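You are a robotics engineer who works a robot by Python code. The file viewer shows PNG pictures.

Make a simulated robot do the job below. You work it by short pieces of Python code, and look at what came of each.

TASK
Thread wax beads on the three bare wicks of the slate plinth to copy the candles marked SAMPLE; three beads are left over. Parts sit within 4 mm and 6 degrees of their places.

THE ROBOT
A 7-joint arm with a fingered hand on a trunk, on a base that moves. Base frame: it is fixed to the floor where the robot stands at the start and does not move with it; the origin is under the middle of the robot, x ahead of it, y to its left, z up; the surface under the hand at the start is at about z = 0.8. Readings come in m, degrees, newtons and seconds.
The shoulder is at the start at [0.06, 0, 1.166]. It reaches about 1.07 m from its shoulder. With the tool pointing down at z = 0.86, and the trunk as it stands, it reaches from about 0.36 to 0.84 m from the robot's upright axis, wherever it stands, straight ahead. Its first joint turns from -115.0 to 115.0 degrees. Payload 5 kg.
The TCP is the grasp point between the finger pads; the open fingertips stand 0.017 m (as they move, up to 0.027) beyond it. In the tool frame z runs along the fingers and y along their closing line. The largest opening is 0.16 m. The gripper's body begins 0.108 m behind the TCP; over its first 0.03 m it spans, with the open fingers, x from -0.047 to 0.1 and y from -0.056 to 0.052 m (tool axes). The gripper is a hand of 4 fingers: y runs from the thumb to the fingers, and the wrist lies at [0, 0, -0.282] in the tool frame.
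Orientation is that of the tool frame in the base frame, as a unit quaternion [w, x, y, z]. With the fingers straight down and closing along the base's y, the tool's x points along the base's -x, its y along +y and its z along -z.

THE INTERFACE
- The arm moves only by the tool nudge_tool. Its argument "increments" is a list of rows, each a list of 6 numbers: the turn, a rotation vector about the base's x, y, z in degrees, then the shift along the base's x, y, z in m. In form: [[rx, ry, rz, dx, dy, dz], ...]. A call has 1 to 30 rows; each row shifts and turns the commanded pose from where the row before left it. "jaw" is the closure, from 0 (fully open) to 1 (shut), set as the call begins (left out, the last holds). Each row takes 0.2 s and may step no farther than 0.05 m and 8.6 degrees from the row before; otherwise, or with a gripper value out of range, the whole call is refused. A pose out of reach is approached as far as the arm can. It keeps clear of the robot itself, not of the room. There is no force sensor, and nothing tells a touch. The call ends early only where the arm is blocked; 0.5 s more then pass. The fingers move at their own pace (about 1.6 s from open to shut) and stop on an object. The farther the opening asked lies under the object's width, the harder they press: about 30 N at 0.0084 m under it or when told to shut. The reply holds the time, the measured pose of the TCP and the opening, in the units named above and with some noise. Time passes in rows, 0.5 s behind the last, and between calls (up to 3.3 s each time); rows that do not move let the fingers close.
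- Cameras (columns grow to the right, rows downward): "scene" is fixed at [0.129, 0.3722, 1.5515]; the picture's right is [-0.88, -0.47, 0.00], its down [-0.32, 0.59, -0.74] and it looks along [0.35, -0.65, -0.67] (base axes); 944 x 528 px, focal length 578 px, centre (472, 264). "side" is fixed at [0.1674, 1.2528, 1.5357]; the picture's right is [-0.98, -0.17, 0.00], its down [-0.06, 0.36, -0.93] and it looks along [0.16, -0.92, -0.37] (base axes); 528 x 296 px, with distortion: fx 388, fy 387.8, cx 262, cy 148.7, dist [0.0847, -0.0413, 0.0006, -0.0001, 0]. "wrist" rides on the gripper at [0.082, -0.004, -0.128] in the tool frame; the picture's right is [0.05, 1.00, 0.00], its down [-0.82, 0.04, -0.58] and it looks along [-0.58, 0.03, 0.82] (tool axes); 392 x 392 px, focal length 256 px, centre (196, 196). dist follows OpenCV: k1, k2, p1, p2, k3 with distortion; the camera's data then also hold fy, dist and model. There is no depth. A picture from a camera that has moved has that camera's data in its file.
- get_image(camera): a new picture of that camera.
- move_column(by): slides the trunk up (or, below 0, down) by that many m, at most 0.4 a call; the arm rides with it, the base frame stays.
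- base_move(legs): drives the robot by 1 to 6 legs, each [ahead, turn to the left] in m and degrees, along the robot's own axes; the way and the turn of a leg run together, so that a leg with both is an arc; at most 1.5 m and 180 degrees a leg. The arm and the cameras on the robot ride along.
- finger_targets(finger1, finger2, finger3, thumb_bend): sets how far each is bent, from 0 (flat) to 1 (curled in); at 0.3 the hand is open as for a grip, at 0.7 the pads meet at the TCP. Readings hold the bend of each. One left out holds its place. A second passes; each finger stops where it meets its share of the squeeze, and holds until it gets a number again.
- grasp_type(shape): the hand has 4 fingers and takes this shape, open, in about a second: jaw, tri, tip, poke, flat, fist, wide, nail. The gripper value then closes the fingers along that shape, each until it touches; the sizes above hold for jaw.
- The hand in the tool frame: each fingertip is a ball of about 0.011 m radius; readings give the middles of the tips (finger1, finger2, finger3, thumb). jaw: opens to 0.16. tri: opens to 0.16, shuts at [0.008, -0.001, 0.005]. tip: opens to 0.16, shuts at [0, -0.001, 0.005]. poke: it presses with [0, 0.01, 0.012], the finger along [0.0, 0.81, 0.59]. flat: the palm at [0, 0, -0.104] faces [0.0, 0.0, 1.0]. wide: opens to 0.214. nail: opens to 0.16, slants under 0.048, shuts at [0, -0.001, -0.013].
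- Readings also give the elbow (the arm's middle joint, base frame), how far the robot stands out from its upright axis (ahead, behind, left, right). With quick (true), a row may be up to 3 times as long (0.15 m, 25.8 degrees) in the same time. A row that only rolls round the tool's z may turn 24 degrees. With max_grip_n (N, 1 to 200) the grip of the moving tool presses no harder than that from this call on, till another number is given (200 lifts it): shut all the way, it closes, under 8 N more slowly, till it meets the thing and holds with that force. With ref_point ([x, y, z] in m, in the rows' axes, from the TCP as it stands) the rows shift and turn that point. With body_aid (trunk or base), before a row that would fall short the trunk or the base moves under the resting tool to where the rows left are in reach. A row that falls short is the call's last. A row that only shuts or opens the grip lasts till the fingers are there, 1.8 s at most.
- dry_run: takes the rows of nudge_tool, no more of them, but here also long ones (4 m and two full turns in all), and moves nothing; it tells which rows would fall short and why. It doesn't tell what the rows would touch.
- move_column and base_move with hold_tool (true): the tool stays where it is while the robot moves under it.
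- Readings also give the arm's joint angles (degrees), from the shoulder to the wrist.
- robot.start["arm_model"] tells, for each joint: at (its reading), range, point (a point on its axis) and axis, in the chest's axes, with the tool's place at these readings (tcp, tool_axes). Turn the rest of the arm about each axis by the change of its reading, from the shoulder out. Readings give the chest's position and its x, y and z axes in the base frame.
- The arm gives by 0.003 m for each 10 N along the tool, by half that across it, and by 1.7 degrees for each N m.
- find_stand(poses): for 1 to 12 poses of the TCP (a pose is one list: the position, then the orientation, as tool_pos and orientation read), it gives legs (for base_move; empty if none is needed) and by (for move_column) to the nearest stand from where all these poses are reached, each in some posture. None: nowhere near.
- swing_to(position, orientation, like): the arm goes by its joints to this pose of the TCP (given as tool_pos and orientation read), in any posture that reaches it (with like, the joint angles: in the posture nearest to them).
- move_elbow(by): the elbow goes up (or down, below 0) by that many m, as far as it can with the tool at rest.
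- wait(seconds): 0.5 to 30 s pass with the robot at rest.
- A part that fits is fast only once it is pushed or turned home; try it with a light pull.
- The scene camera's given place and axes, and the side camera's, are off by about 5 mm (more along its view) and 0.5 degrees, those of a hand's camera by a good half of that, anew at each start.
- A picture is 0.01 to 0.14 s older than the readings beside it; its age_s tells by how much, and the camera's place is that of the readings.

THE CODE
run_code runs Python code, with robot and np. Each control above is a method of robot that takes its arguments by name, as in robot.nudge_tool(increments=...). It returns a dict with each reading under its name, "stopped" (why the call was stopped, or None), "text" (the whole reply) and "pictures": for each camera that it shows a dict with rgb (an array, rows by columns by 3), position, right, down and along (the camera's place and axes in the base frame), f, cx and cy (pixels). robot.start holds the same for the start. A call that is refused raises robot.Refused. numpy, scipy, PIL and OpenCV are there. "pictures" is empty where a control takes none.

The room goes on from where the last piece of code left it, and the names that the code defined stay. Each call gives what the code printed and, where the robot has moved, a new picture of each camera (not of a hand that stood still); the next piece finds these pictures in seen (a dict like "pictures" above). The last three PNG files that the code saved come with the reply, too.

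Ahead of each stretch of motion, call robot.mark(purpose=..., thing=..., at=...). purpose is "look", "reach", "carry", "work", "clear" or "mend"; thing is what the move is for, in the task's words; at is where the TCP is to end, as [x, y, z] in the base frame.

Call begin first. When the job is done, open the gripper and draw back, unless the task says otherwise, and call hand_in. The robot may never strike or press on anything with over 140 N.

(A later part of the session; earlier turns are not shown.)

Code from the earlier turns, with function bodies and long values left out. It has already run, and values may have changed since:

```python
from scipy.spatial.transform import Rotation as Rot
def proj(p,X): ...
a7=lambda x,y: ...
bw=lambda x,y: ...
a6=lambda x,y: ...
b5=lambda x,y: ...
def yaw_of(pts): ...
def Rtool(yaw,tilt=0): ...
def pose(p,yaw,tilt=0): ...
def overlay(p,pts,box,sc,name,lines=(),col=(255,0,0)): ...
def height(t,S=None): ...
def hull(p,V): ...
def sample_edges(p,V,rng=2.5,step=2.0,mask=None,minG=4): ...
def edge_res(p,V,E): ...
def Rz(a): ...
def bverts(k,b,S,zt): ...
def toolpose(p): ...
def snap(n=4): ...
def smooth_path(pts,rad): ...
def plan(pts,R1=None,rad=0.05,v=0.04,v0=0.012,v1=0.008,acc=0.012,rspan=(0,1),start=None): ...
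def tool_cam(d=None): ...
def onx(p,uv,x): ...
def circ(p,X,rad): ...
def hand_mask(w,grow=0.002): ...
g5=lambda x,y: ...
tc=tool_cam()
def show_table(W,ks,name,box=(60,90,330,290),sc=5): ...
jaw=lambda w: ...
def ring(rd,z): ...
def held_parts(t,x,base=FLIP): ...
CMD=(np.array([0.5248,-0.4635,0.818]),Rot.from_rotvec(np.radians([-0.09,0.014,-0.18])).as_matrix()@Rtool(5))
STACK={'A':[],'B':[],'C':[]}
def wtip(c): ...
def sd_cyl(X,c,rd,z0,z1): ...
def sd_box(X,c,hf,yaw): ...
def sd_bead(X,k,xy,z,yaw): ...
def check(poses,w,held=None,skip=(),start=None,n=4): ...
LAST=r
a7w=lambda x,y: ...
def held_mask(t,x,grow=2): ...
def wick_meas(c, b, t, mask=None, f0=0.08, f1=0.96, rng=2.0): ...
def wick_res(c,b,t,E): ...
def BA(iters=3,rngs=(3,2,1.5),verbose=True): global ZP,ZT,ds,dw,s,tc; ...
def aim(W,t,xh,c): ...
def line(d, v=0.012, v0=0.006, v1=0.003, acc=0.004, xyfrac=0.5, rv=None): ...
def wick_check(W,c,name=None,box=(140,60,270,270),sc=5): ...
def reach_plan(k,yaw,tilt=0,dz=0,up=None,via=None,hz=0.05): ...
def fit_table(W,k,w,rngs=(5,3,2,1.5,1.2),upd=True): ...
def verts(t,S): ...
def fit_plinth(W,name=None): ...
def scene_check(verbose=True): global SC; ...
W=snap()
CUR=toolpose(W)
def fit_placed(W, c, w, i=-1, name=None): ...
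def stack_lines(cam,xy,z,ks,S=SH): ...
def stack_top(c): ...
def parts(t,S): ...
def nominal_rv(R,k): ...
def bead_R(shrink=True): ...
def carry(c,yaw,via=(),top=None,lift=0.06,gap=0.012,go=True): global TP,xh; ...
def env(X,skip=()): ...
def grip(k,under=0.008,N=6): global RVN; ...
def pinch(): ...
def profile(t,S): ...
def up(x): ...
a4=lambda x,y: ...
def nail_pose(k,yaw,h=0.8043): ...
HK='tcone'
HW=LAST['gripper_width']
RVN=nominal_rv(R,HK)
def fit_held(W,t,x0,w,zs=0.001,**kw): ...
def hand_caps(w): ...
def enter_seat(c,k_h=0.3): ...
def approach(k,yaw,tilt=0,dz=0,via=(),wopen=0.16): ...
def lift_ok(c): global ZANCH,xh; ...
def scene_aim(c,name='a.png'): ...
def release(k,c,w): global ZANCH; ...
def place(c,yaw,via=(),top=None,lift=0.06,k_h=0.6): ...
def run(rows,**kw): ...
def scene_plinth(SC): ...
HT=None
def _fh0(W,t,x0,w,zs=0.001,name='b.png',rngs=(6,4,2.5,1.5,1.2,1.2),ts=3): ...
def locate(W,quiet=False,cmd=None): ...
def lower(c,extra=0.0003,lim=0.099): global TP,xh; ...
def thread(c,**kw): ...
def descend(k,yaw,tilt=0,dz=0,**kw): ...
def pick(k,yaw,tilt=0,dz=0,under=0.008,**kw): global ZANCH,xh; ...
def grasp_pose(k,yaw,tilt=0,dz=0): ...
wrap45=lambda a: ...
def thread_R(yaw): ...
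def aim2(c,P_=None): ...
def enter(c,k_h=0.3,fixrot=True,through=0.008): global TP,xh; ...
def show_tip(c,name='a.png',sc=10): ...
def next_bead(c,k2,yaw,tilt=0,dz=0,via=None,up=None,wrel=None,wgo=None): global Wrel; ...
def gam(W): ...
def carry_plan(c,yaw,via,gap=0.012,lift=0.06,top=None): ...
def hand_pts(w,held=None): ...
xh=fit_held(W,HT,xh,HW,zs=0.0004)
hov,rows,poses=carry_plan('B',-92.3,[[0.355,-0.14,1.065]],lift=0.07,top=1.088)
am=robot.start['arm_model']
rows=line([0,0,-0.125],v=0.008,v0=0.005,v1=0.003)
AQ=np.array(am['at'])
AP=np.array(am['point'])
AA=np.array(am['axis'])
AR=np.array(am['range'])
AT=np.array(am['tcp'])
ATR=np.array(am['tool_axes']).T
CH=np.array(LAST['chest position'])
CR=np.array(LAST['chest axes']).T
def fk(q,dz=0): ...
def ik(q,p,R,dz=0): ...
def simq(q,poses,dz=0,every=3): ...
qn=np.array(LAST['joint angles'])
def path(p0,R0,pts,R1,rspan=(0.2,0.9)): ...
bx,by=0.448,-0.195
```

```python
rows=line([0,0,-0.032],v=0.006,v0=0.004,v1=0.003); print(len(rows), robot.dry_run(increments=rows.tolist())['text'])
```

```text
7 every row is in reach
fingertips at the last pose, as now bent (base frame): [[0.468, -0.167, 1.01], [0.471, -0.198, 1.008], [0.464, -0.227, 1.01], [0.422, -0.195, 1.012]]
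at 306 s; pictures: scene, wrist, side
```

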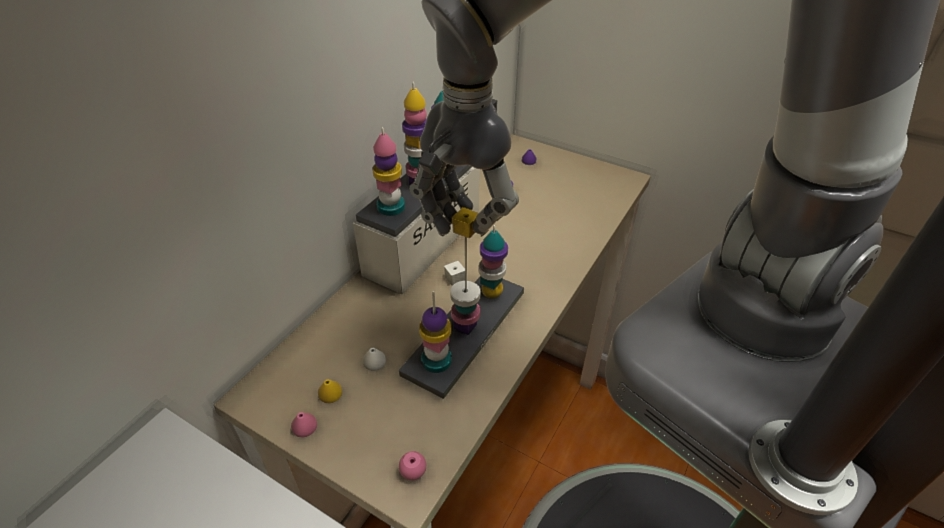

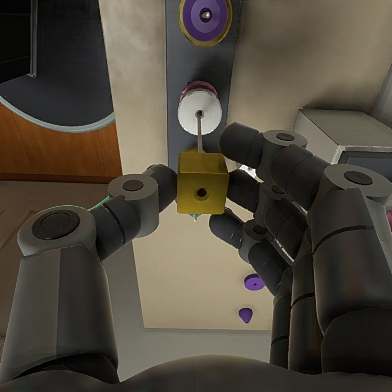

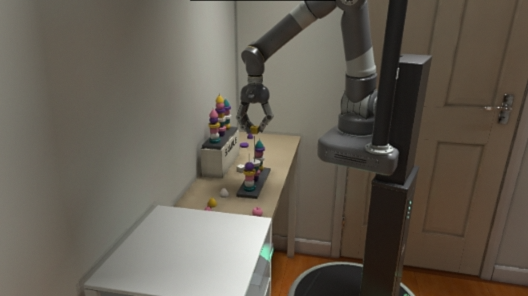

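```python
enter('B',k_h=0.3,fixrot=False,through=0.005); print(LAST['joint angles'],LAST['chest position'])
```

```text
AIM bottom-tip mm [-0.7  0.2 10.7] mid [-0.5  0.1] lean [ 1.  -0.1] yaw-row -0.5
corr mm [ 0.4 -0. ] rot [0. 0. 0.]
 vs cmd mm [-0.3 -1.9  1.2] deg [-0.05 -0.12  0.17]
held cube mid mm [-0.2   1.41  7.95] rot deg [2.3 0.  0.6] edge bias 0.31 rms 0.36
locate: fix mm [-0.4 -0.4 -0.8] true-cmd [-0.7 -2.3  0.4] res {'plinth': 0.3, 'pcone': 0.1, 'pdisc2': 0.2} {'B': (6, 0.05)}
AIM bottom-tip mm [ -1.1  -0.1 -31.1] mid [-0.9 -0.2] lean [ 0.9 -0.3] yaw-row -0.8
moved in hand px [0.2 0. ] deg [-0.1  0.4  0.3]
[102.1, -17.3, 115.6, 128.0, 7.8, 54.0, -32.8] [-0.0078, -0.1723, 1.1667]
at 308 s; pictures: scene, wrist, side, b.png
```

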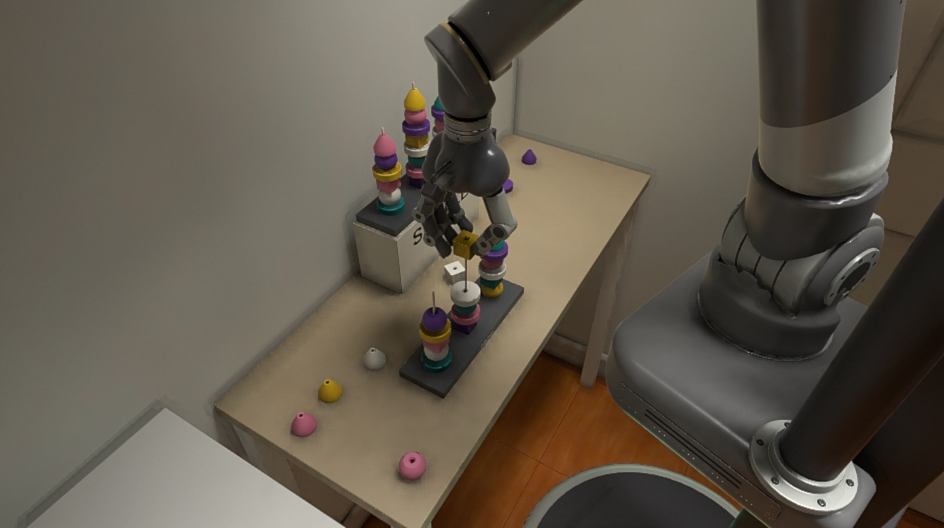

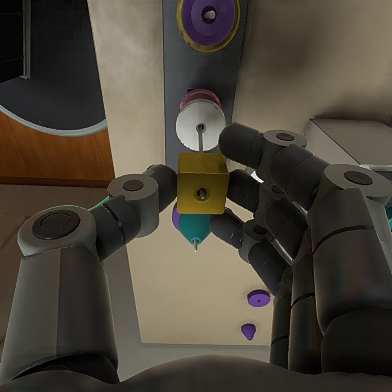

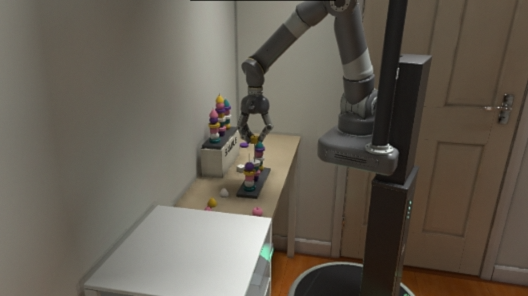

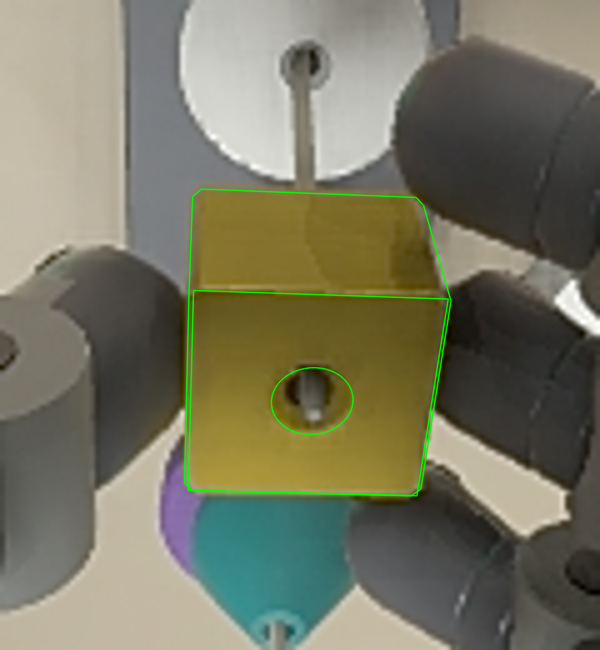

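```python
def column(by):
    global CUR,LAST,W,CMD
    z0=LAST['chest position'][2]; r=robot.move_column(by=float(by)); LAST=r; dz=r['chest position'][2]-z0
    CMD=(CMD[0]+[0,0,dz if abs(dz-by)>0.0006 else by],CMD[1]); W=snap(); CUR=toolpose(W)
    print('column',round(by,4),'went',round(dz,4),'stopped',r['stopped'],'t',r['time'],'q',r['joint angles'],'vs cmd mm',((CUR[0]-CMD[0])*1e3).round(1))
bot,mid,ax,Rb=aim2('B'); by=-(bot[2]-stack_top('B')-0.0006); print(by)
x0=xh.copy(); column(by); xh=fit_held(W,HT,xh,HW,zs=0.0007); TP=locate(W); bot,mid,ax,Rb=aim2('B')
print('gap to stack mm',round((bot[2]-stack_top('B'))*1e3,1),'moved in hand px',(proj(tc,xh[:3])-proj(tc,x0[:3])).round(1),'deg',np.degrees((xh-x0)[3:]).round(1))
```

```text
AIM bottom-tip mm [ -1.1  -0.1 -31.1] mid [-0.9 -0.2] lean [ 0.9 -0.3] yaw-row -0.8
-0.0816027506376789
column -0.0816 went -0.0819 stopped None t 309.5 q [102.3, -16.9, 115.8, 128.0, 7.3, 54.0, -32.4] vs cmd mm [-1.5 -2.4  1.1]
held cube mid mm [-0.06  1.26  7.84] rot deg [2.3 0.5 0.1] edge bias 0.33 rms 0.34
locate: fix mm [ 1.2 -0.5 -0.7] true-cmd [-0.4 -2.9  0.4] res {'plinth': 0.3, 'pdisc2': 0.1} {'B': (30, 0.02)}
AIM bottom-tip mm [  -0.8   -0.6 -112.5] mid [-0.6 -0.7] lean [ 0.9 -0.5] yaw-row -0.4
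gap to stack mm 0.8 moved in hand px [-0.2 -0.1] deg [-0.   0.5 -0.5]
at 310 s; pictures: scene, wrist, side, b.png
```

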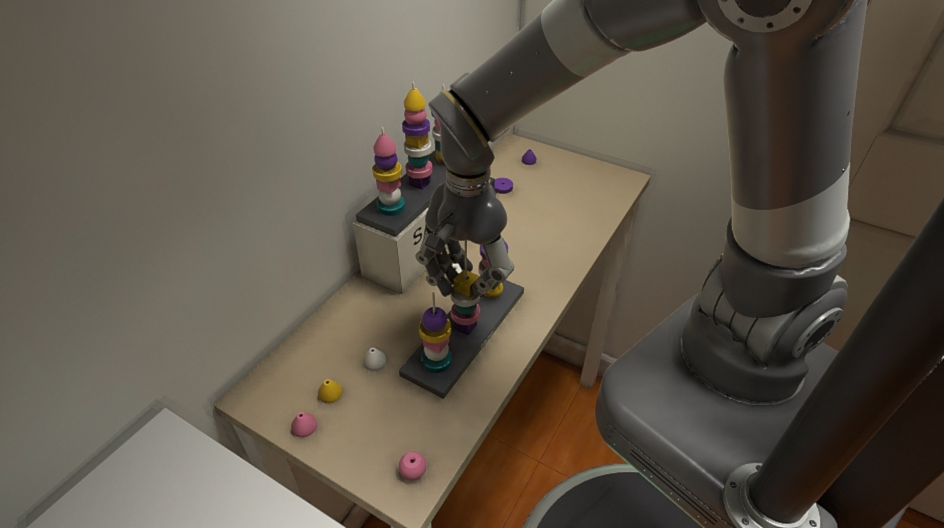

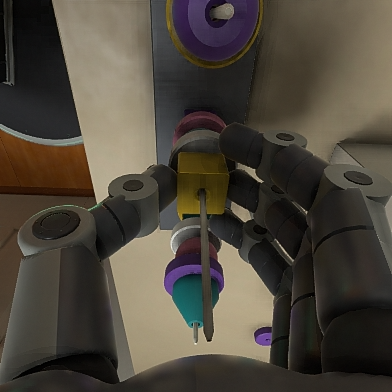

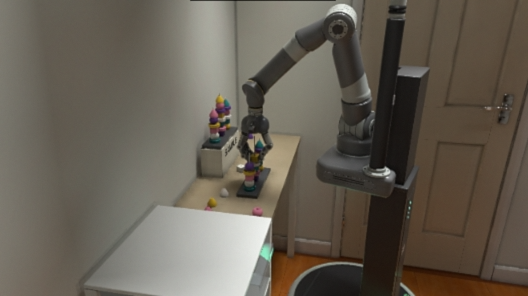

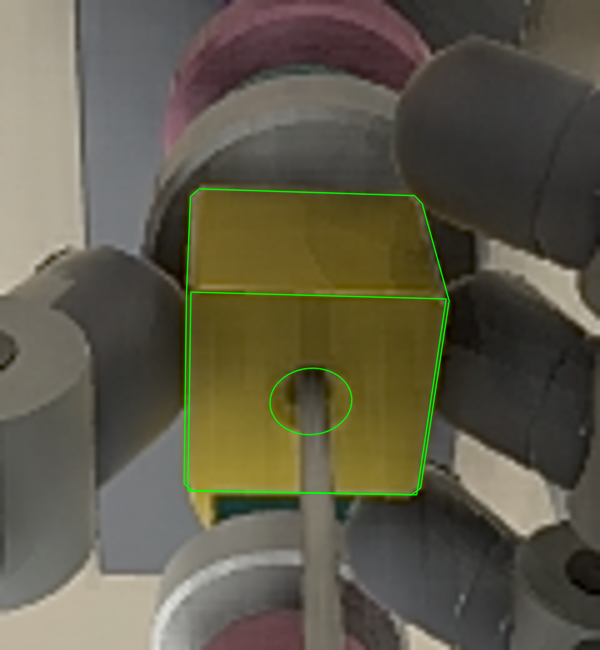

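```python
STACK['B'].append('ycube')
g,Rg,rows,poses=reach_plan('pdisc2',-55,via=[[0.47,-0.40,1.06],[0.54,-0.58,0.98]],up=1.078); check(poses,0.06,skip=['B:ycube']); check([(g,Rg)],0.06,start=poses[-1],skip=['pdisc2'])
STACK['B'].pop()
print(len(rows),robot.dry_run(increments=rows.tolist())['text'][:200])
DZ=LAST['chest position'][2]-CH[2]; q=simq(np.array(LAST['joint angles']),poses+[(g,Rg)],DZ,every=4)
for up in(0.082,0.13):
    dz=DZ+up; print('=== raise',up)
    qq=simq(q,path(g+[0,0,up],Rg,[[0.52,-0.55,1.02],[0.46,-0.33,1.075],[bx,by,1.085],[bx,by,0.945]],Rtool(-60)),dz,every=5)
    print('to kball2'); qq=simq(qq,path([bx,by,0.945],Rtool(-60),[[bx,by,1.075],[0.41,0.0,1.04],[0.389,0.058,0.87],[0.389,0.058,0.82]],Rtool(-60)),dz,every=5)
    print('to B'); qq=simq(qq,path([0.389,0.058,0.82],Rtool(-60),[[0.389,0.058,0.88],[0.42,-0.02,1.05],[bx,by,1.088],[bx,by,0.96]],Rtool(-60)),dz,every=5)
```

```text
clear mm: [('wickB', 14, 1), ('B:wdisc2', 15, 1), ('box', 22, 17), ('wall', 24, 20)] of 20 rows
clear mm: [('wall', 23, 1), ('box', 33, 1), ('sample-0.45', 68, 1), ('pcone', 78, 1)] of 1 rows
20 every row is in reach
fingertips at the last pose, as now bent (base frame): [[0.582, -0.575, 0.864], [0.603, -0.596, 0.862], [0.615, -0.624, 0.864], [0.563, -0.624, 0.866]]
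   0 [ 0.448 -0.195  0.931] [102. -17. 115. 127.   6.  55. -32.] err 0.0
   4 [ 0.449 -0.199  1.062] [ 86.   7. 109. 117. -29.  77. -14.] err 0.0
   8 [ 0.466 -0.354  1.063] [ 69.  16.  77. 109. -39.  81. -39.] err 0.0
   12 [ 0.509 -0.501  1.015] [ 58.  36.  63.  93. -58.  85. -58.] err 0.0
   16 [ 0.567 -0.598  0.911] [ 48.  54.  53.  75. -68.  85. -73.] err 0.0
   20 [ 0.585 -0.61   0.818] [ 44.  64.  50.  71. -70.  78. -69.] err 0.0
=== raise 0.082
   0 [ 0.58  -0.605  0.909] [ 45.  62.  50.  73. -70.  78. -69.] err 0.0
   5 [ 0.519 -0.537  1.017] [ 56.  45.  59.  92. -64.  79. -65.] err 0.0
   10 [ 0.479 -0.401  1.057] [ 62.  32.  72. 111. -55.  74. -51.] err 0.0
   15 [ 0.456 -0.256  1.078] [ 63.  22.  85. 121. -44.  71. -37.] err 0.0
   20 [ 0.449 -0.108  1.08 ] [ 43.  18.  83. 121. -39.  69. -18.] err 0.0
   25 [ 0.448 -0.082  0.953] [ 18.  30.  61. 127. -52.  52.   6.] err 0.0
   26 [ 0.448 -0.082  0.945] [ 17.  31.  60. 127. -53.  51.   7.] err 0.0
to kball2
   0 [ 0.448 -0.082  0.957] [ 18.  30.  62. 127. -52.  53.   5.] err 0.0
   5 [ 0.427 -0.037  1.056] [ 27.  19.  78. 123. -40.  65.  -4.] err 0.0
   10 [0.397 0.036 0.935] [ -3.  32.  58. 127. -54.  50.  26.] err 0.0
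   15 [0.389 0.058 0.82 ] [-20.  44.  41. 125. -69.  38.  47.] err 0.0
to B
   0 [0.389 0.058 0.832] [-19.  43.  43. 126. -67.  39.  45.] err 0.0
   5 [0.405 0.018 0.968] [  4.  28.  62. 126. -49.  53.  18.] err 0.0
   10 [ 0.443 -0.07   1.073] [ 34.  17.  79. 121. -38.  67. -12.] err 0.0
   15 [ 0.448 -0.082  0.96 ] [ 18.  29.  61. 127. -50.  52.   4.] err 0.0
=== raise 0.13
   0 [ 0.579 -0.604  0.955] [ 46.  62.  50.  74. -70.  78. -68.] err 0.0
   5 [ 0.509 -0.51   1.03 ] [ 57.  46.  59.  99. -65.  73. -58.] err 0.0
   10 [ 0.471 -0.371  1.065] [ 60.  34.  71. 117. -57.  68. -42.] err 0.0
   15 [ 0.455 -0.225  1.079] [ 53.  26.  80. 125. -50.  65. -24.] err 0.0
   20 [ 0.448 -0.086  1.061] [ 29.  27.  74. 125. -50.  61.  -2.] err 0.0
   25 [ 0.448 -0.082  0.945] [ 13.  38.  56. 128. -63.  48.  17.] err 0.0
to kball2
   0 [ 0.448 -0.082  0.957] [ 14.  36.  58. 128. -61.  49.  15.] err 0.0
   5 [ 0.427 -0.037  1.056] [ 21.  26.  73. 125. -49.  60.   6.] err 0.0
   10 [0.397 0.036 0.935] [ -7.  38.  53. 127. -63.  46.  35.] err 0.0
   15 [0.389 0.058 0.82 ] [-22.  51.  38. 124. -79.  36.  55.] err 0.0
to B
   0 [0.389 0.058 0.832] [-21.  50.  39. 124. -77.  37.  54.] err 0.0
   5 [0.405 0.018 0.968] [ -0.  35.  58. 128. -59.  49.  27.] err 0.0
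   10 [ 0.443 -0.07   1.073] [ 28.  24.  75. 124. -47.  62.  -2.] err 0.0
   15 [ 0.448 -0.082  0.96 ] [ 14.  35.  57. 128. -60.  48.  14.] err 0.0
at 310 s; pictures: scene, wrist, side
```

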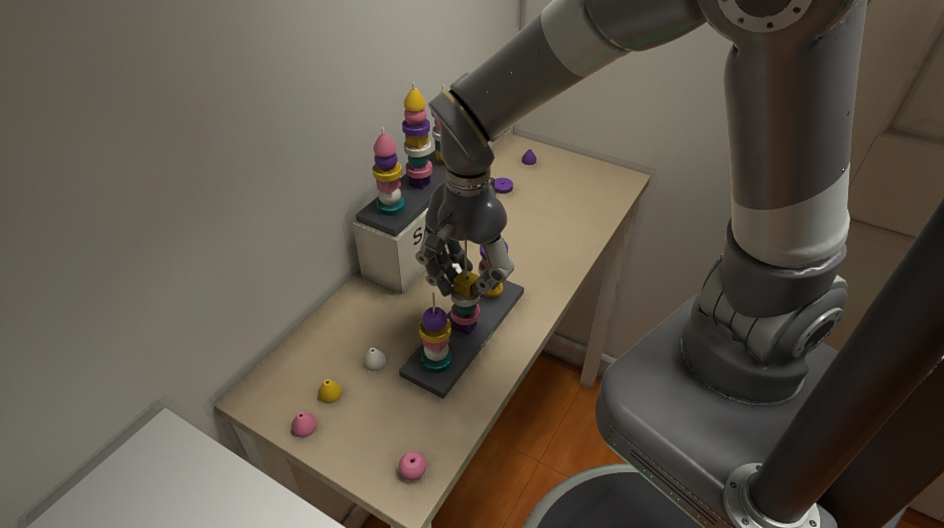

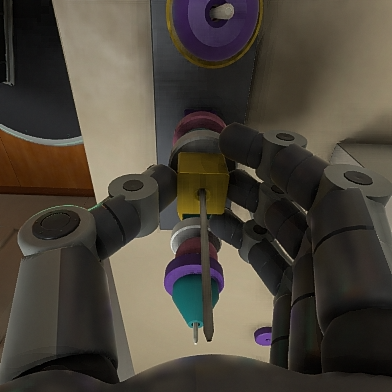

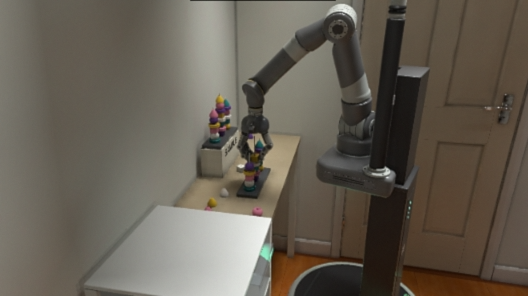

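```python
BX,BY=0.448,-0.195
print(next_bead('B','pdisc2',-55,via=[[0.47,-0.40,1.06],[0.54,-0.585,0.98]],up=1.078,wrel=0.040))
show_table(W,['pdisc2'],'b.png',box=(90,80,310,250),sc=4)
```

```text
clear mm: [('wickB', 14, 1), ('B:wdisc2', 15, 1), ('wall', 24, 20), ('box', 25, 17)] of 20 rows
clear mm: [('wall', 23, 1), ('box', 33, 1), ('sample-0.45', 68, 1), ('pcone', 78, 1)] of 1 rows
 vs cmd mm [-1.7 -2.3  0.9] deg [-0.09 -0.04  0.07]
placed ycube off mm,deg [-1.9  0.8  4.2 -0.4] rms 0.85
t 315.4 tcp [ 0.583  -0.6114  0.8677] err mm [-0.1  0.  -0. ] eul [ 6.000e-02 -1.000e-02 -5.495e+01] w 0.0602 q [46.0, 59.4, 52.0, 71.6, -70.0, 82.8, -72.1] 
 tips [[0.0304, 0.0404, 0.0055], [-0.0003, 0.0395, 0.0062], [-0.0306, 0.0409, 0.0054], [0.0, -0.0436, 0.0041]]
 vs cmd mm [-1.8 -2.3  0.9] deg [ 0.02 -0.05  0.05]
pdisc2 shift [-0.2 -1.7 -0. ] -> [ 5.848e-01 -6.117e-01 -1.000e-04] rms 0.46
True
at 315 s; pictures: scene, wrist, side, a.png, b.png
```

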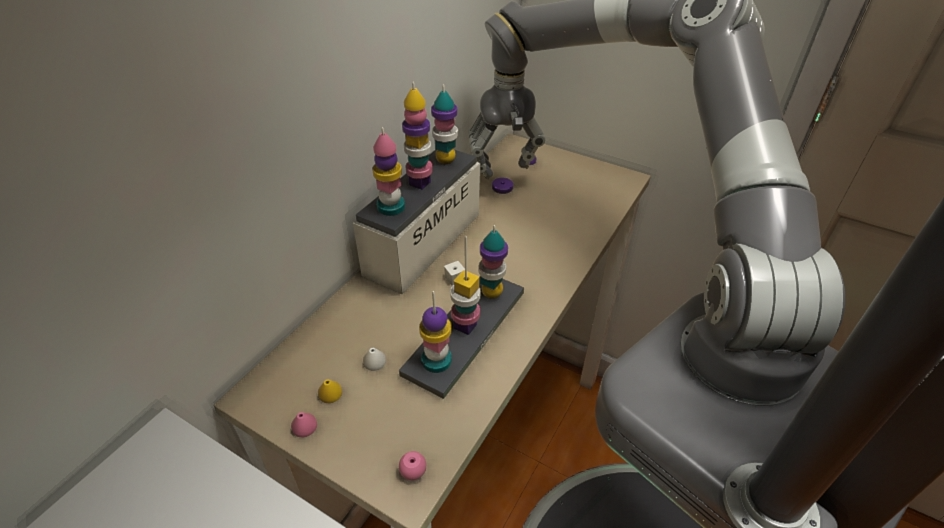

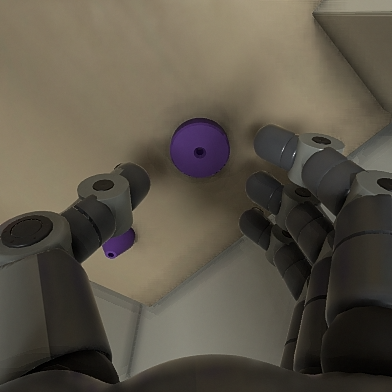

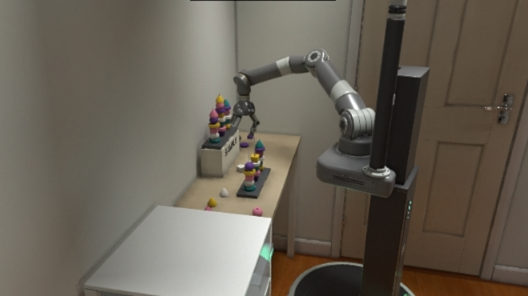

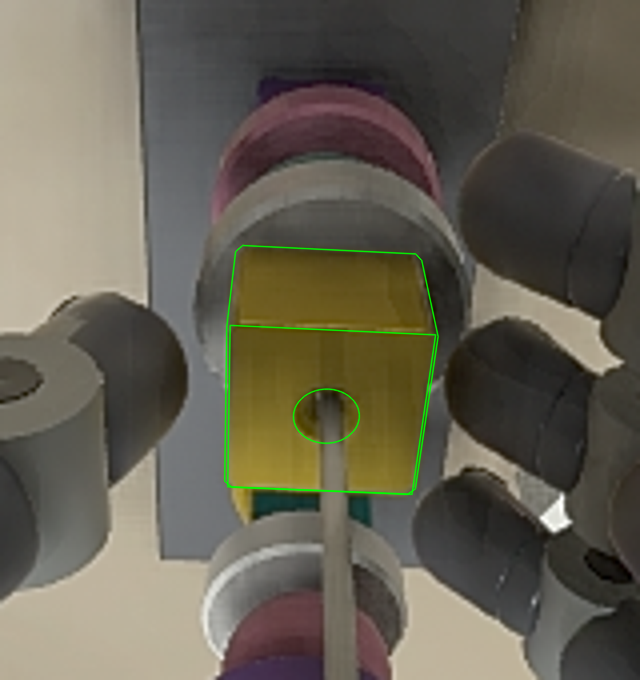

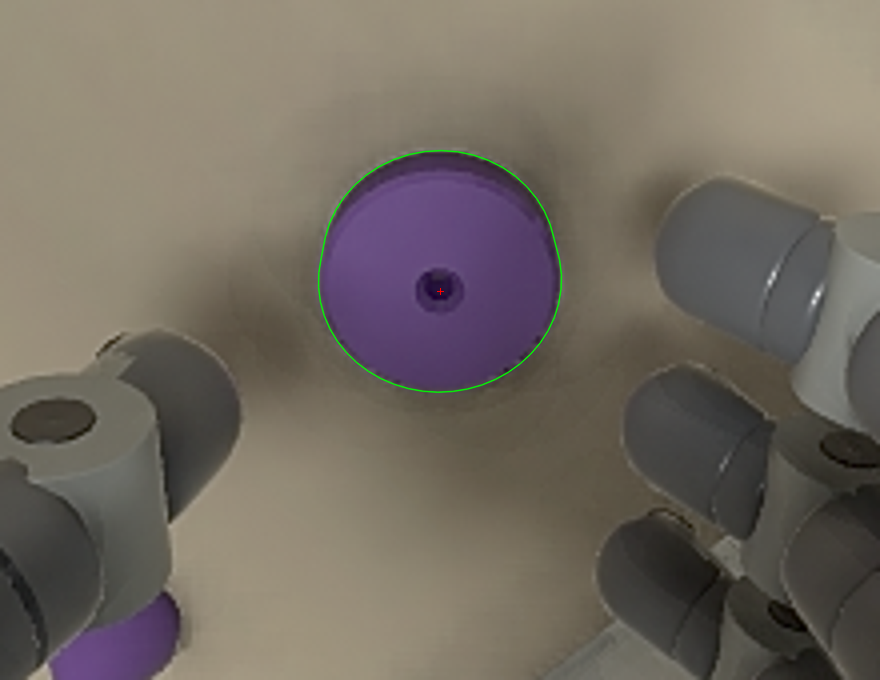

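```python
ok=pick('pdisc2',-55,under=0.007); print(ok)
if ok and pinch()>0.0460:
    run(np.zeros((1,6)),settle=0); print('pinch',round(pinch()*1e3,1)); xh=fit_held(W,HT,np.r_[xh[:3],RVN],HW)
DZ=LAST['chest position'][2]-CH[2]; g=CMD[0]; Rg=CMD[1]; q=np.array(LAST['joint angles']); up=0.12; dz=DZ+up
qq=simq(q,path(g+[0,0,up],Rg,[[0.52,-0.55,1.02],[0.46,-0.33,1.075],[BX,BY,1.085],[BX,BY,0.945]],Rtool(-60)),dz,every=5)
print('to kball2'); qq=simq(qq,path([BX,BY,0.945],Rtool(-60),[[BX,BY,1.075],[0.41,0.0,1.04],[0.389,0.058,0.87],[0.389,0.058,0.82]],Rtool(-60)),dz,every=6)
print('to B'); qq=simq(qq,path([0.389,0.058,0.82],Rtool(-60),[[0.389,0.058,0.88],[0.42,-0.02,1.05],[BX,BY,1.088],[BX,BY,0.96]],Rtool(-60)),dz,every=5)
```

```text
t 316.9 tcp [ 0.5847 -0.6128  0.8172] err mm [ 0.1 -0.8  0.5] eul [  0.2   -0.07 -54.88] w 0.0602 q [45.0, 63.3, 49.9, 71.7, -70.3, 77.9, -69.5] 
 tips [[0.0304, 0.0404, 0.0055], [-0.0003, 0.0395, 0.0062], [-0.0301, 0.04, 0.0064], [0.0, -0.0436, 0.0041]]
 vs cmd mm [-1.8 -3.   1.4] deg [ 0.06 -0.2   0.16]
pdisc2 shift [-0.7 -0.  -0. ] -> [ 5.841e-01 -6.118e-01 -1.000e-04] rms 0.68
grip point in tool mm [1.2 0.1 5.2]
t 317.6 tcp [ 0.5847 -0.6134  0.8169] err mm [ 0.  -0.5 -0.3] eul [ 3.000e-02 -2.000e-02 -5.508e+01] w 0.0458 q [44.9, 63.3, 49.8, 71.6, -70.4, 78.0, -69.5] 
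 tips [[0.0293, 0.0343, 0.0052], [0.0004, 0.0348, 0.0057], [-0.03, 0.0304, 0.0064], [-0.0008, -0.034, 0.0037]]
 vs cmd mm [-1.8 -3.5  1.1] deg [-0.   -0.03 -0.03]
held disc mid mm [ 1.48  0.77 10.32] rot deg [ 0.1 -0.2  0. ] edge bias -0.14 rms 0.26
before closing mm [ 1.6  0.5 10. ] [ 0.  0. -0.]
pinch 45.8
True
   0 [ 0.58  -0.604  0.944] [ 45.  62.  50.  73. -70.  78. -68.] err 0.0
   5 [ 0.513 -0.52   1.026] [ 56.  46.  59.  97. -65.  75. -59.] err 0.0
   10 [ 0.475 -0.386  1.061] [ 61.  34.  71. 115. -57.  69. -44.] err 0.0
   15 [ 0.453 -0.246  1.081] [ 58.  25.  82. 124. -48.  66. -28.] err 0.0
   20 [ 0.448 -0.195  0.972] [ 35.  33.  63. 130. -58.  51.  -4.] err 0.0
   22 [ 0.448 -0.195  0.945] [ 31.  36.  58. 130. -62.  47.   1.] err 0.0
to kball2
   0 [ 0.448 -0.195  0.957] [ 33.  34.  60. 130. -60.  49.  -1.] err 0.0
   6 [ 0.434 -0.123  1.062] [ 40.  23.  80. 128. -45.  61.  -9.] err 0.0
   12 [0.403 0.018 0.987] [  3.  31.  62. 127. -54.  52.  23.] err 0.0
   18 [0.389 0.058 0.828] [-21.  49.  39. 124. -75.  36.  52.] err 0.0
   19 [0.389 0.058 0.82 ] [-22.  50.  38. 124. -76.  36.  54.] err 0.0
to B
   0 [0.389 0.058 0.832] [-21.  48.  40. 125. -75.  37.  52.] err 0.0
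   5 [0.404 0.02  0.963] [ -1.  33.  58. 127. -57.  49.  26.] err 0.0
   10 [ 0.429 -0.073  1.062] [ 30.  22.  77. 127. -44.  60.  -3.] err 0.0
   15 [ 0.448 -0.195  1.045] [ 46.  25.  75. 127. -47.  59. -17.] err 0.0
   19 [ 0.448 -0.195  0.96 ] [ 32.  33.  60. 130. -58.  48.  -3.] err 0.0
at 318 s; pictures: scene, wrist, side, b.png
```

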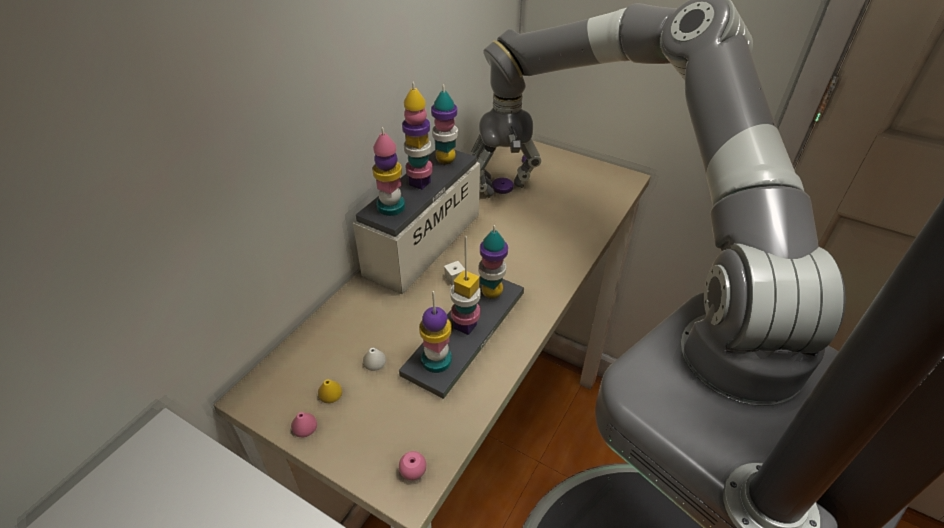

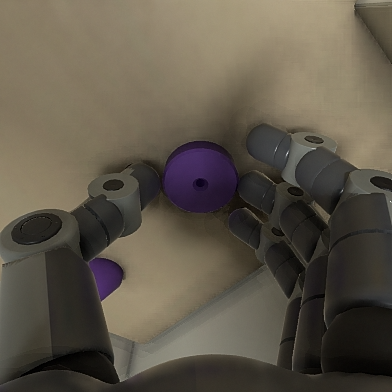

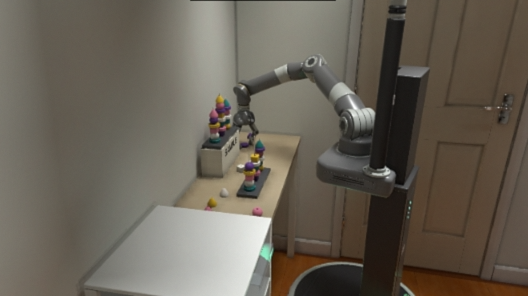

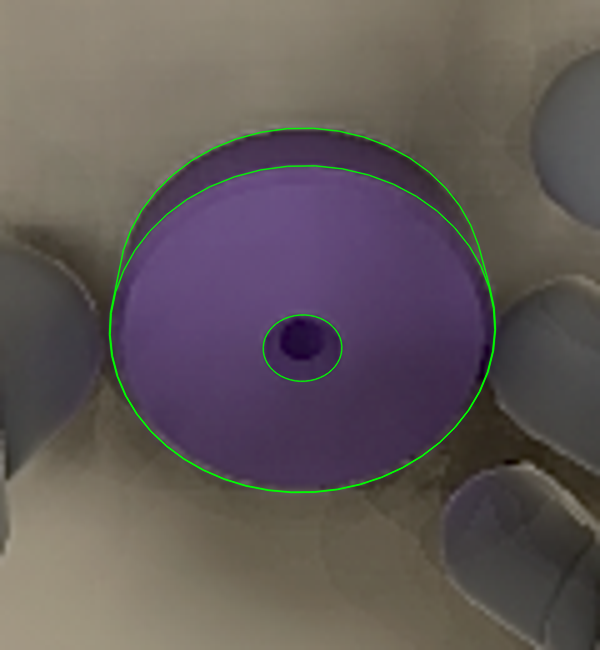

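```python
run(np.zeros((1,6)),settle=0); print('pinch',round(pinch()*1e3,1)); xh=fit_held(W,HT,np.r_[xh[:3],RVN],HW,zs=0.0004)
if LAST['gripper_width']<0.0445: print(lift_ok('B'))
```

```text
t 318.3 tcp [ 0.5841 -0.612   0.8171] err mm [-0.6  1.4  0.2] eul [  0.1   -0.06 -54.93] w 0.0421 q [45.0, 63.3, 49.9, 71.7, -70.3, 77.9, -69.5] 
 tips [[0.0297, 0.0327, 0.0066], [0.0004, 0.0348, 0.0057], [-0.0307, 0.0279, 0.0059], [0.0002, -0.0327, 0.0042]]
 vs cmd mm [-2.4 -2.2  1.3] deg [ 0.01 -0.12  0.12]
pinch 44.5
held disc mid mm [ 1.53  0.98 10.29] rot deg [ 0.1  0.  -0. ] edge bias -0.14 rms 0.27
 vs cmd mm [-1.7 -2.5 -0.3] deg [-0.02 -0.09  0.11]
held disc mid mm [ 1.61  1.45 10.54] rot deg [-0.2  0.7  0. ] edge bias -0.13 rms 0.26
lift check: image shift px [ 0.7 -0.3] z 0.3
True
at 319 s; pictures: scene, wrist, side, b.png
```

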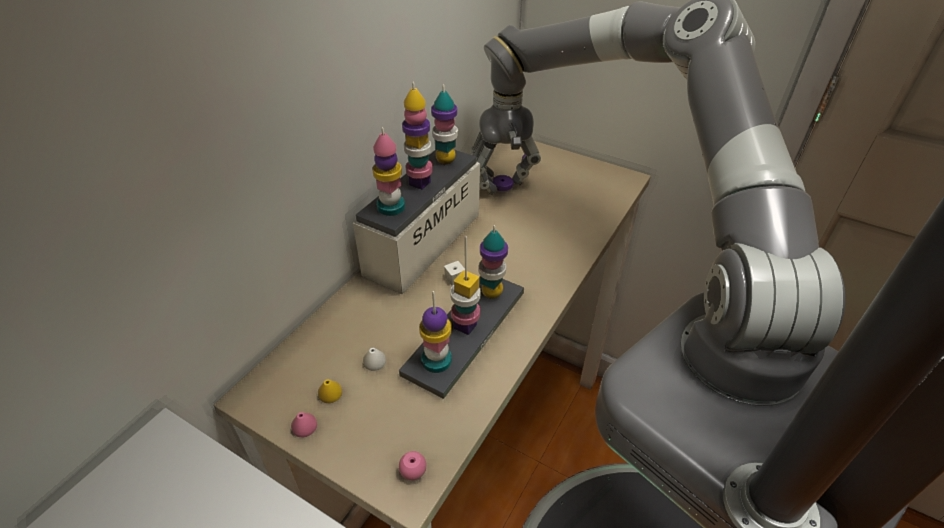

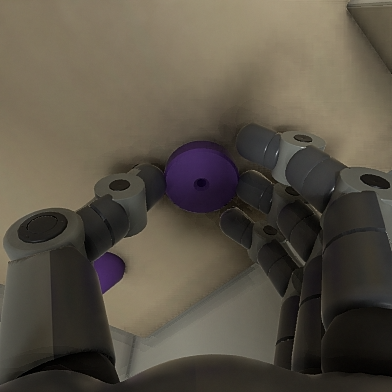

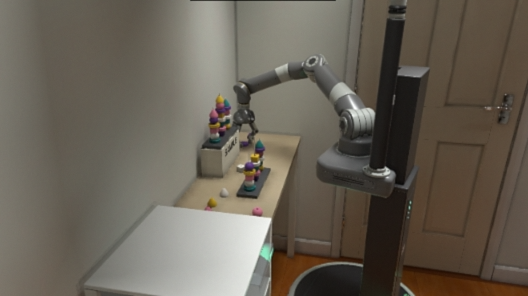

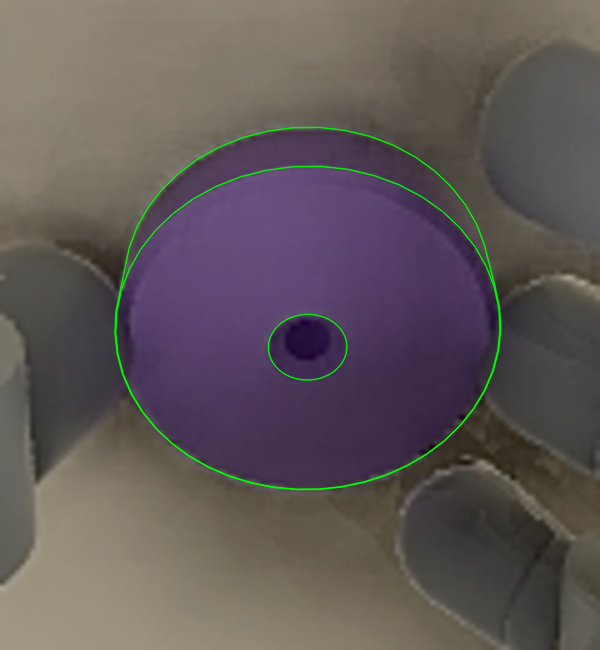

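```python
ZANCH=0.0105
m=check([(CMD[0]+[0,0,0.03*i],CMD[1]) for i in range(1,5)],HW,HK)
p=np.r_[wtip('B')[:2],0.942]; m2=check([(p,Rtool(-55))],0.054,start=(p+[0,0,0.1],Rtool(-55)),skip=['wickB'])
if min(m,m2)>0.01:
    column(0.11); x0=xh.copy(); xh=fit_held(W,HT,xh,HW,zs=0.0005); print('shift px',(proj(tc,xh[:3])-proj(tc,x0[:3])).round(1))
    RSPAN=(0.15,0.88)
    if np.abs(proj(tc,xh[:3])-proj(tc,x0[:3])).max()<2: print(place('B',-55,via=[[0.505,-0.56,1.02],[0.455,-0.36,1.078]],lift=0.012,top=1.085,k_h=0.3))
```

```text
clear mm: [('wall', 26, 1), ('box', 36, 1), ('sample-0.45', 66, 2), ('pcone', 86, 1)] of 4 rows
clear mm: [('B:ycube', 10, 1), ('A:pball', 19, 1), ('wickA', 21, 1), ('B:wdisc2', 30, 1)] of 1 rows
column 0.11 went 0.109 stopped None t 321.1 q [45.4, 63.0, 51.0, 71.5, -71.2, 79.2, -69.8] vs cmd mm [-2.2 -4.1  0.9]
held disc mid mm [ 1.84  1.03 10.61] rot deg [-0.   0.3  0. ] edge bias -0.31 rms 0.25
shift px [-0.6 -0.4]
clear mm: [('wickB', 13, 18), ('wall', 26, 1), ('box', 46, 1), ('sample-0.45', 47, 8)] of 18 rows
t 325.3 tcp [ 0.4474 -0.2004  1.0432] err mm [0.3 0.8 1.3] eul [  0.07  -0.06 -54.95] w 0.0411 q [49.8, 25.6, 78.9, 127.3, -48.9, 61.0, -22.2] 
 tips [[0.0303, 0.0305, 0.0058], [0.0004, 0.0348, 0.0057], [-0.0304, 0.0269, 0.0065], [0.0002, -0.0327, 0.0042]]
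 vs cmd mm [-1.9 -3.3  2.2] deg [-0.01 -0.05  0.05]
held disc mid mm [ 1.52  1.22 10.61] rot deg [ 0.6 -0.1  0. ] edge bias -0.24 rms 0.2
locate: fix mm [0.6 0.1 0.4] true-cmd [-1.4 -3.2  2.5] res {'plinth': 0.1, 'wcone': 0.8, 'pcone': 0.1, 'ycone': 0.6} {'B': (3, 0.04)}
AIM bottom-tip mm [-1.8 -1.  13.1] mid [-1.8 -1. ] lean [-0.1 -0. ] yaw-row 
moved in hand mm [-0.3  0.2  0. ] deg [ 0.6 -0.3  0. ]
AIM bottom-tip mm [-1.8 -1.  13.1] mid [-1.8 -1. ] lean [-0.1 -0. ] yaw-row 
AIM bottom-tip mm [-1.8 -1.  13.1] mid [-1.8 -1. ] lean [-0.1 -0. ] yaw-row 
corr mm [1.2 0.8] rot [-0.  0.  0.]
 vs cmd mm [-0.9 -4.6  0.1] deg [-0.02 -0.03  0.01]
held disc mid mm [ 1.5   1.25 10.64] rot deg [0.4 0.  0. ] edge bias -0.2 rms 0.23
locate: fix mm [0.4 1.2 0.6] true-cmd [-0.5 -3.4  0.7] res {'plinth': 0.1, 'wcone': 0.5} {}
AIM bottom-tip mm [  0.2  -0.5 -23.1] mid [ 0.2 -0.5] lean [-0.  0.] yaw-row 
moved in hand px [0. 0.] deg [-0.2  0.1  0. ]
AIM bottom-tip mm [  0.2  -0.5 -23.1] mid [ 0.2 -0.5] lean [-0.  0.] yaw-row 
down mm -62.6 left to slide 0.0
 vs cmd mm [-1.5 -2.2  1.1] deg [0.05 0.01 0.04]
held disc mid mm [ 1.52  1.21 10.62] rot deg [0.7 0.1 0. ] edge bias -0.21 rms 0.24
locate: fix mm [ 1.  -1.3 -0.6] true-cmd [-0.5 -3.5  0.5] res {'plinth': 0.2, 'wcone': 0.6, 'wcube': 0.2} {'A': (2, -0.02), 'B': (14, -0.0)}
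AIM bottom-tip mm [  0.1  -0.3 -85.9] mid [ 0.  -0.3] lean [-0. -0.] yaw-row 
gap to stack mm 0.1 moved in hand px [-0.1 -0. ] deg [0.3 0.1 0. ]
True
at 329 s; pictures: scene, wrist, side, a.png, b.png
```

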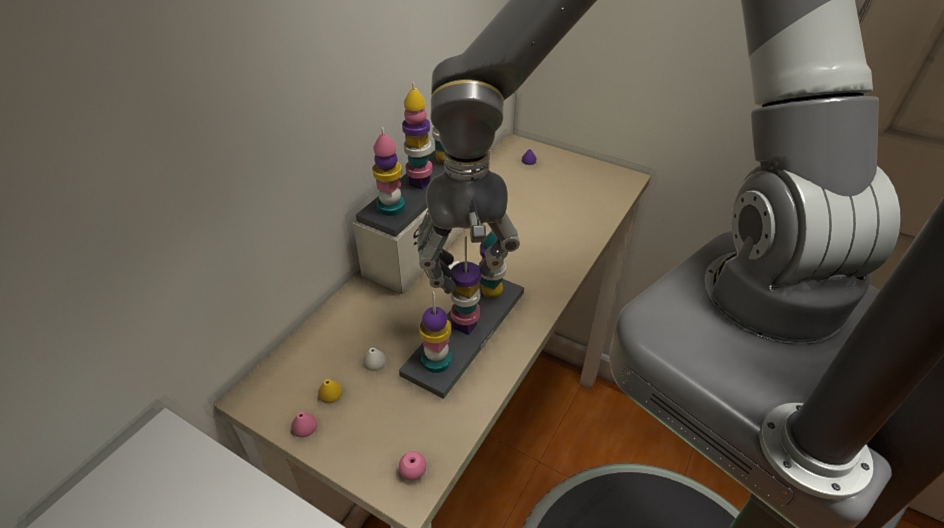

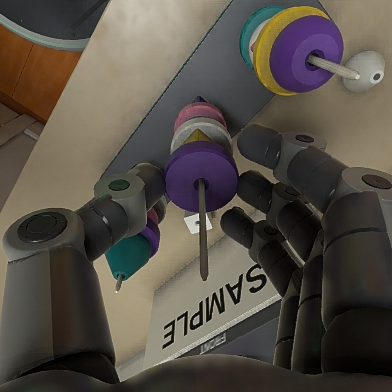

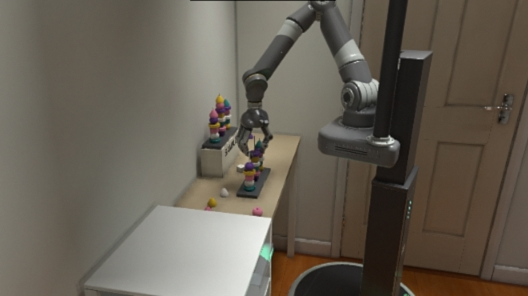

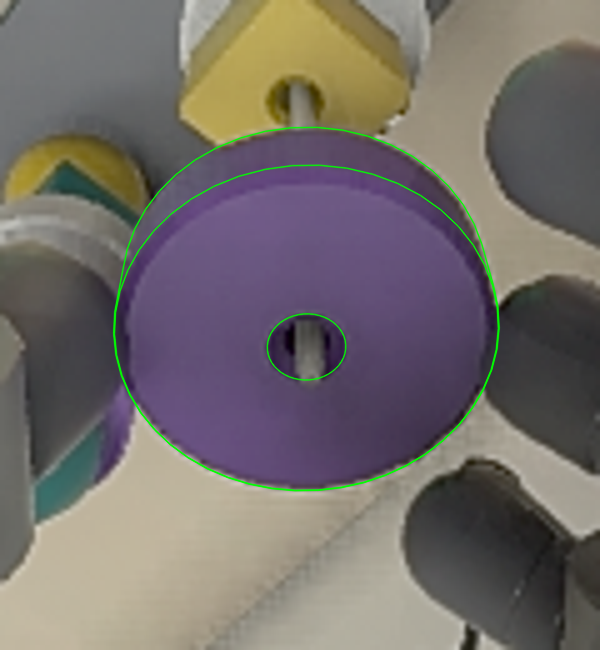

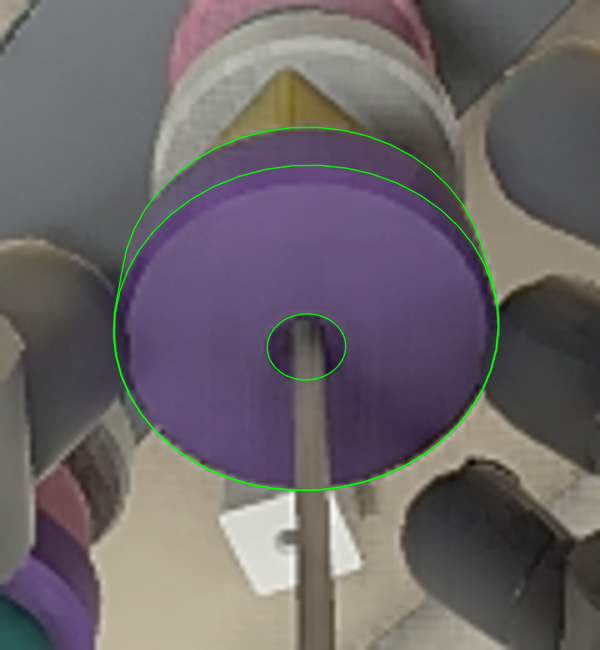

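```python
CMD=(CMD[0]+[-0.0012,-0.0009,0],CMD[1])
print(next_bead('B','kball2',-55,via=[[0.41,-0.01,1.05]],up=1.072,wrel=0.054))
show_table(W,['kball2'],'b.png',box=(90,80,310,250),sc=4)
```

```text
clear mm: [('B:ycube', 13, 1), ('wickA', 20, 1), ('A:pball', 21, 1), ('wickB', 24, 1)] of 15 rows
clear mm: [('kcone', 94, 1), ('plinth', 98, 1), ('ycone', 103, 1), ('A:pball', 104, 1)] of 1 rows
 vs cmd mm [-0.3 -1.2  0.9] deg [ 0.04 -0.    0.04]
placed pdisc2 off mm,deg [-0.8  0.9  1.1 -0. ] rms 0.56
t 333.9 tcp [0.3915 0.0603 0.8703] err mm [ 1.7  1.  -0.7] eul [ 1.000e-02 -1.200e-01 -5.489e+01] w 0.0535 q [-16.1, 42.8, 46.3, 125.9, -67.9, 41.6, 39.2] 
 tips [[0.0301, 0.0368, 0.0058], [-0.0005, 0.0379, 0.0067], [-0.0302, 0.037, 0.0054], [0.0006, -0.0397, 0.0035]]
 vs cmd mm [ 1.4 -0.2  0.2] deg [-0.09 -0.07  0.11]
kball2 shift [ 0.4  2.9 -0. ] -> [ 0.3906  0.0626 -0.    ] rms 0.56
True
at 334 s; pictures: scene, wrist, side, a.png, b.png
```

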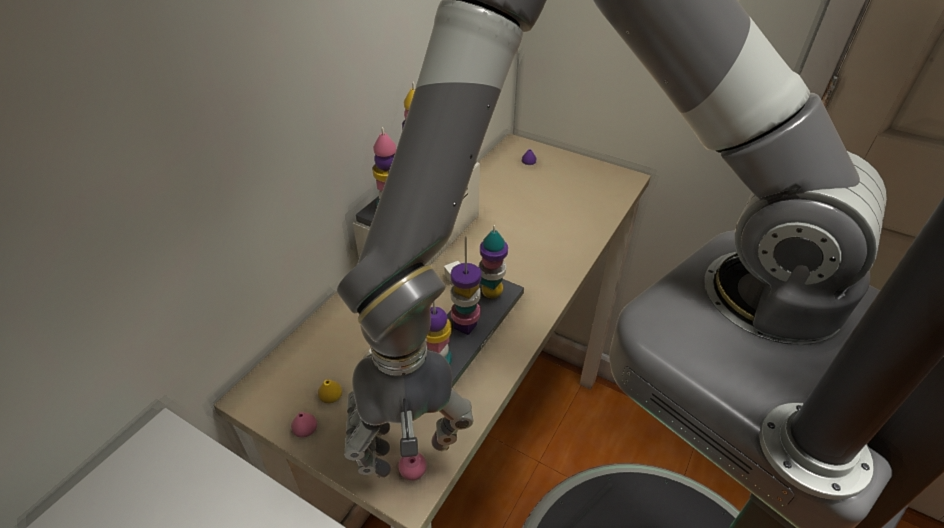

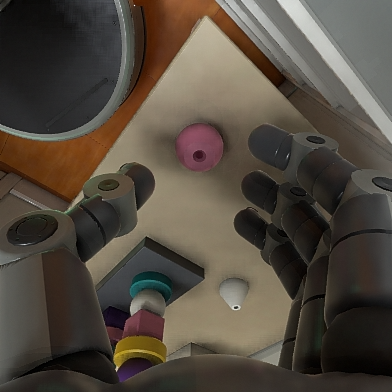

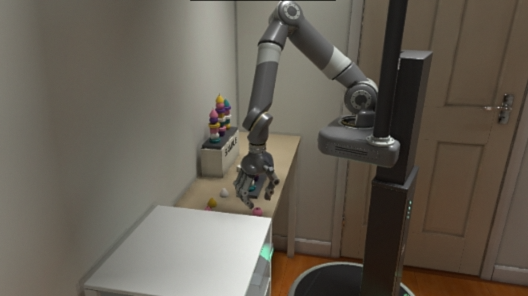

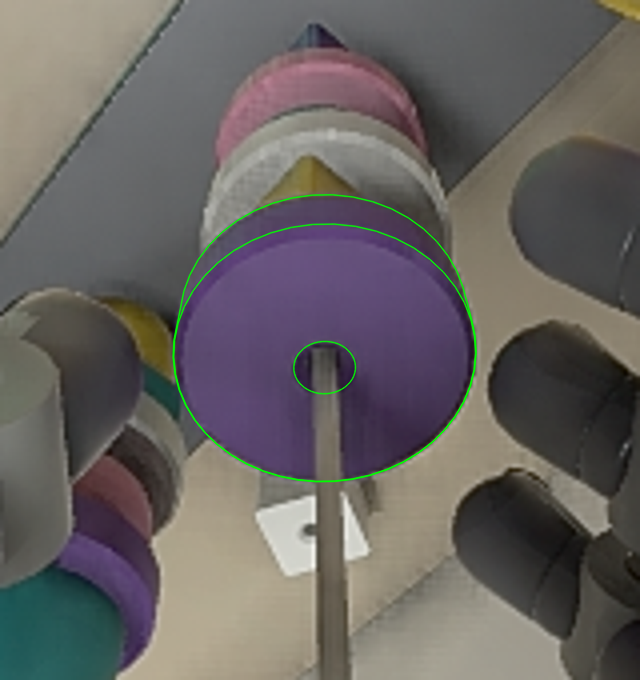

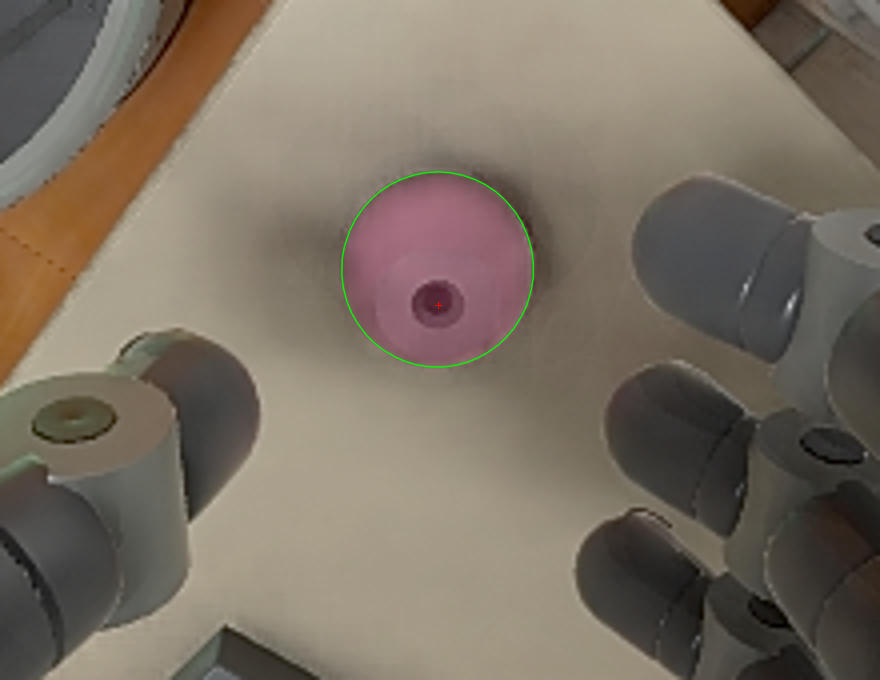

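```python
ok=pick('kball2',-55); print(ok, LAST['gripper_width'])
```

```text
t 335.5 tcp [0.3914 0.0604 0.8206] err mm [ 0.3 -2.2  0.6] eul [ 1.900e-01 -3.000e-02 -5.499e+01] w 0.0535 q [-21.7, 48.1, 39.3, 124.4, -74.0, 36.5, 46.8] 
 tips [[0.0301, 0.0368, 0.0058], [-0.0005, 0.0379, 0.0067], [-0.0302, 0.037, 0.0054], [0.0006, -0.0397, 0.0035]]
 vs cmd mm [ 1.8 -2.4  0.7] deg [ 0.09 -0.18  0.13]
kball2 shift [-0.1 -1.6 -0. ] -> [ 0.3905  0.061  -0.    ] rms 0.68
grip point in tool mm [ 1.  -0.4  5.2]
t 336.8 tcp [0.3913 0.0602 0.8209] err mm [-0.1 -0.2  0.3] eul [ 2.300e-01 -3.000e-02 -5.497e+01] w 0.0326 q [-21.7, 48.0, 39.3, 124.5, -74.0, 36.5, 46.8] 
 tips [[0.0305, 0.0241, 0.0047], [0.0001, 0.0281, 0.0071], [-0.0302, 0.0239, 0.0049], [-0.0002, -0.0276, 0.0036]]
 vs cmd mm [ 1.6 -2.6  1.1] deg [ 0.1  -0.21  0.14]
held ball mid mm [1.21 0.96 5.87] rot deg [ 1.6  1.4 -0. ] edge bias 0.09 rms 0.26
before closing mm [1.1 0.5 6. ] [ 0.2  0.  -0. ]
pinch 32.7
True 0.0326
at 337 s; pictures: scene, wrist, side, b.png
```

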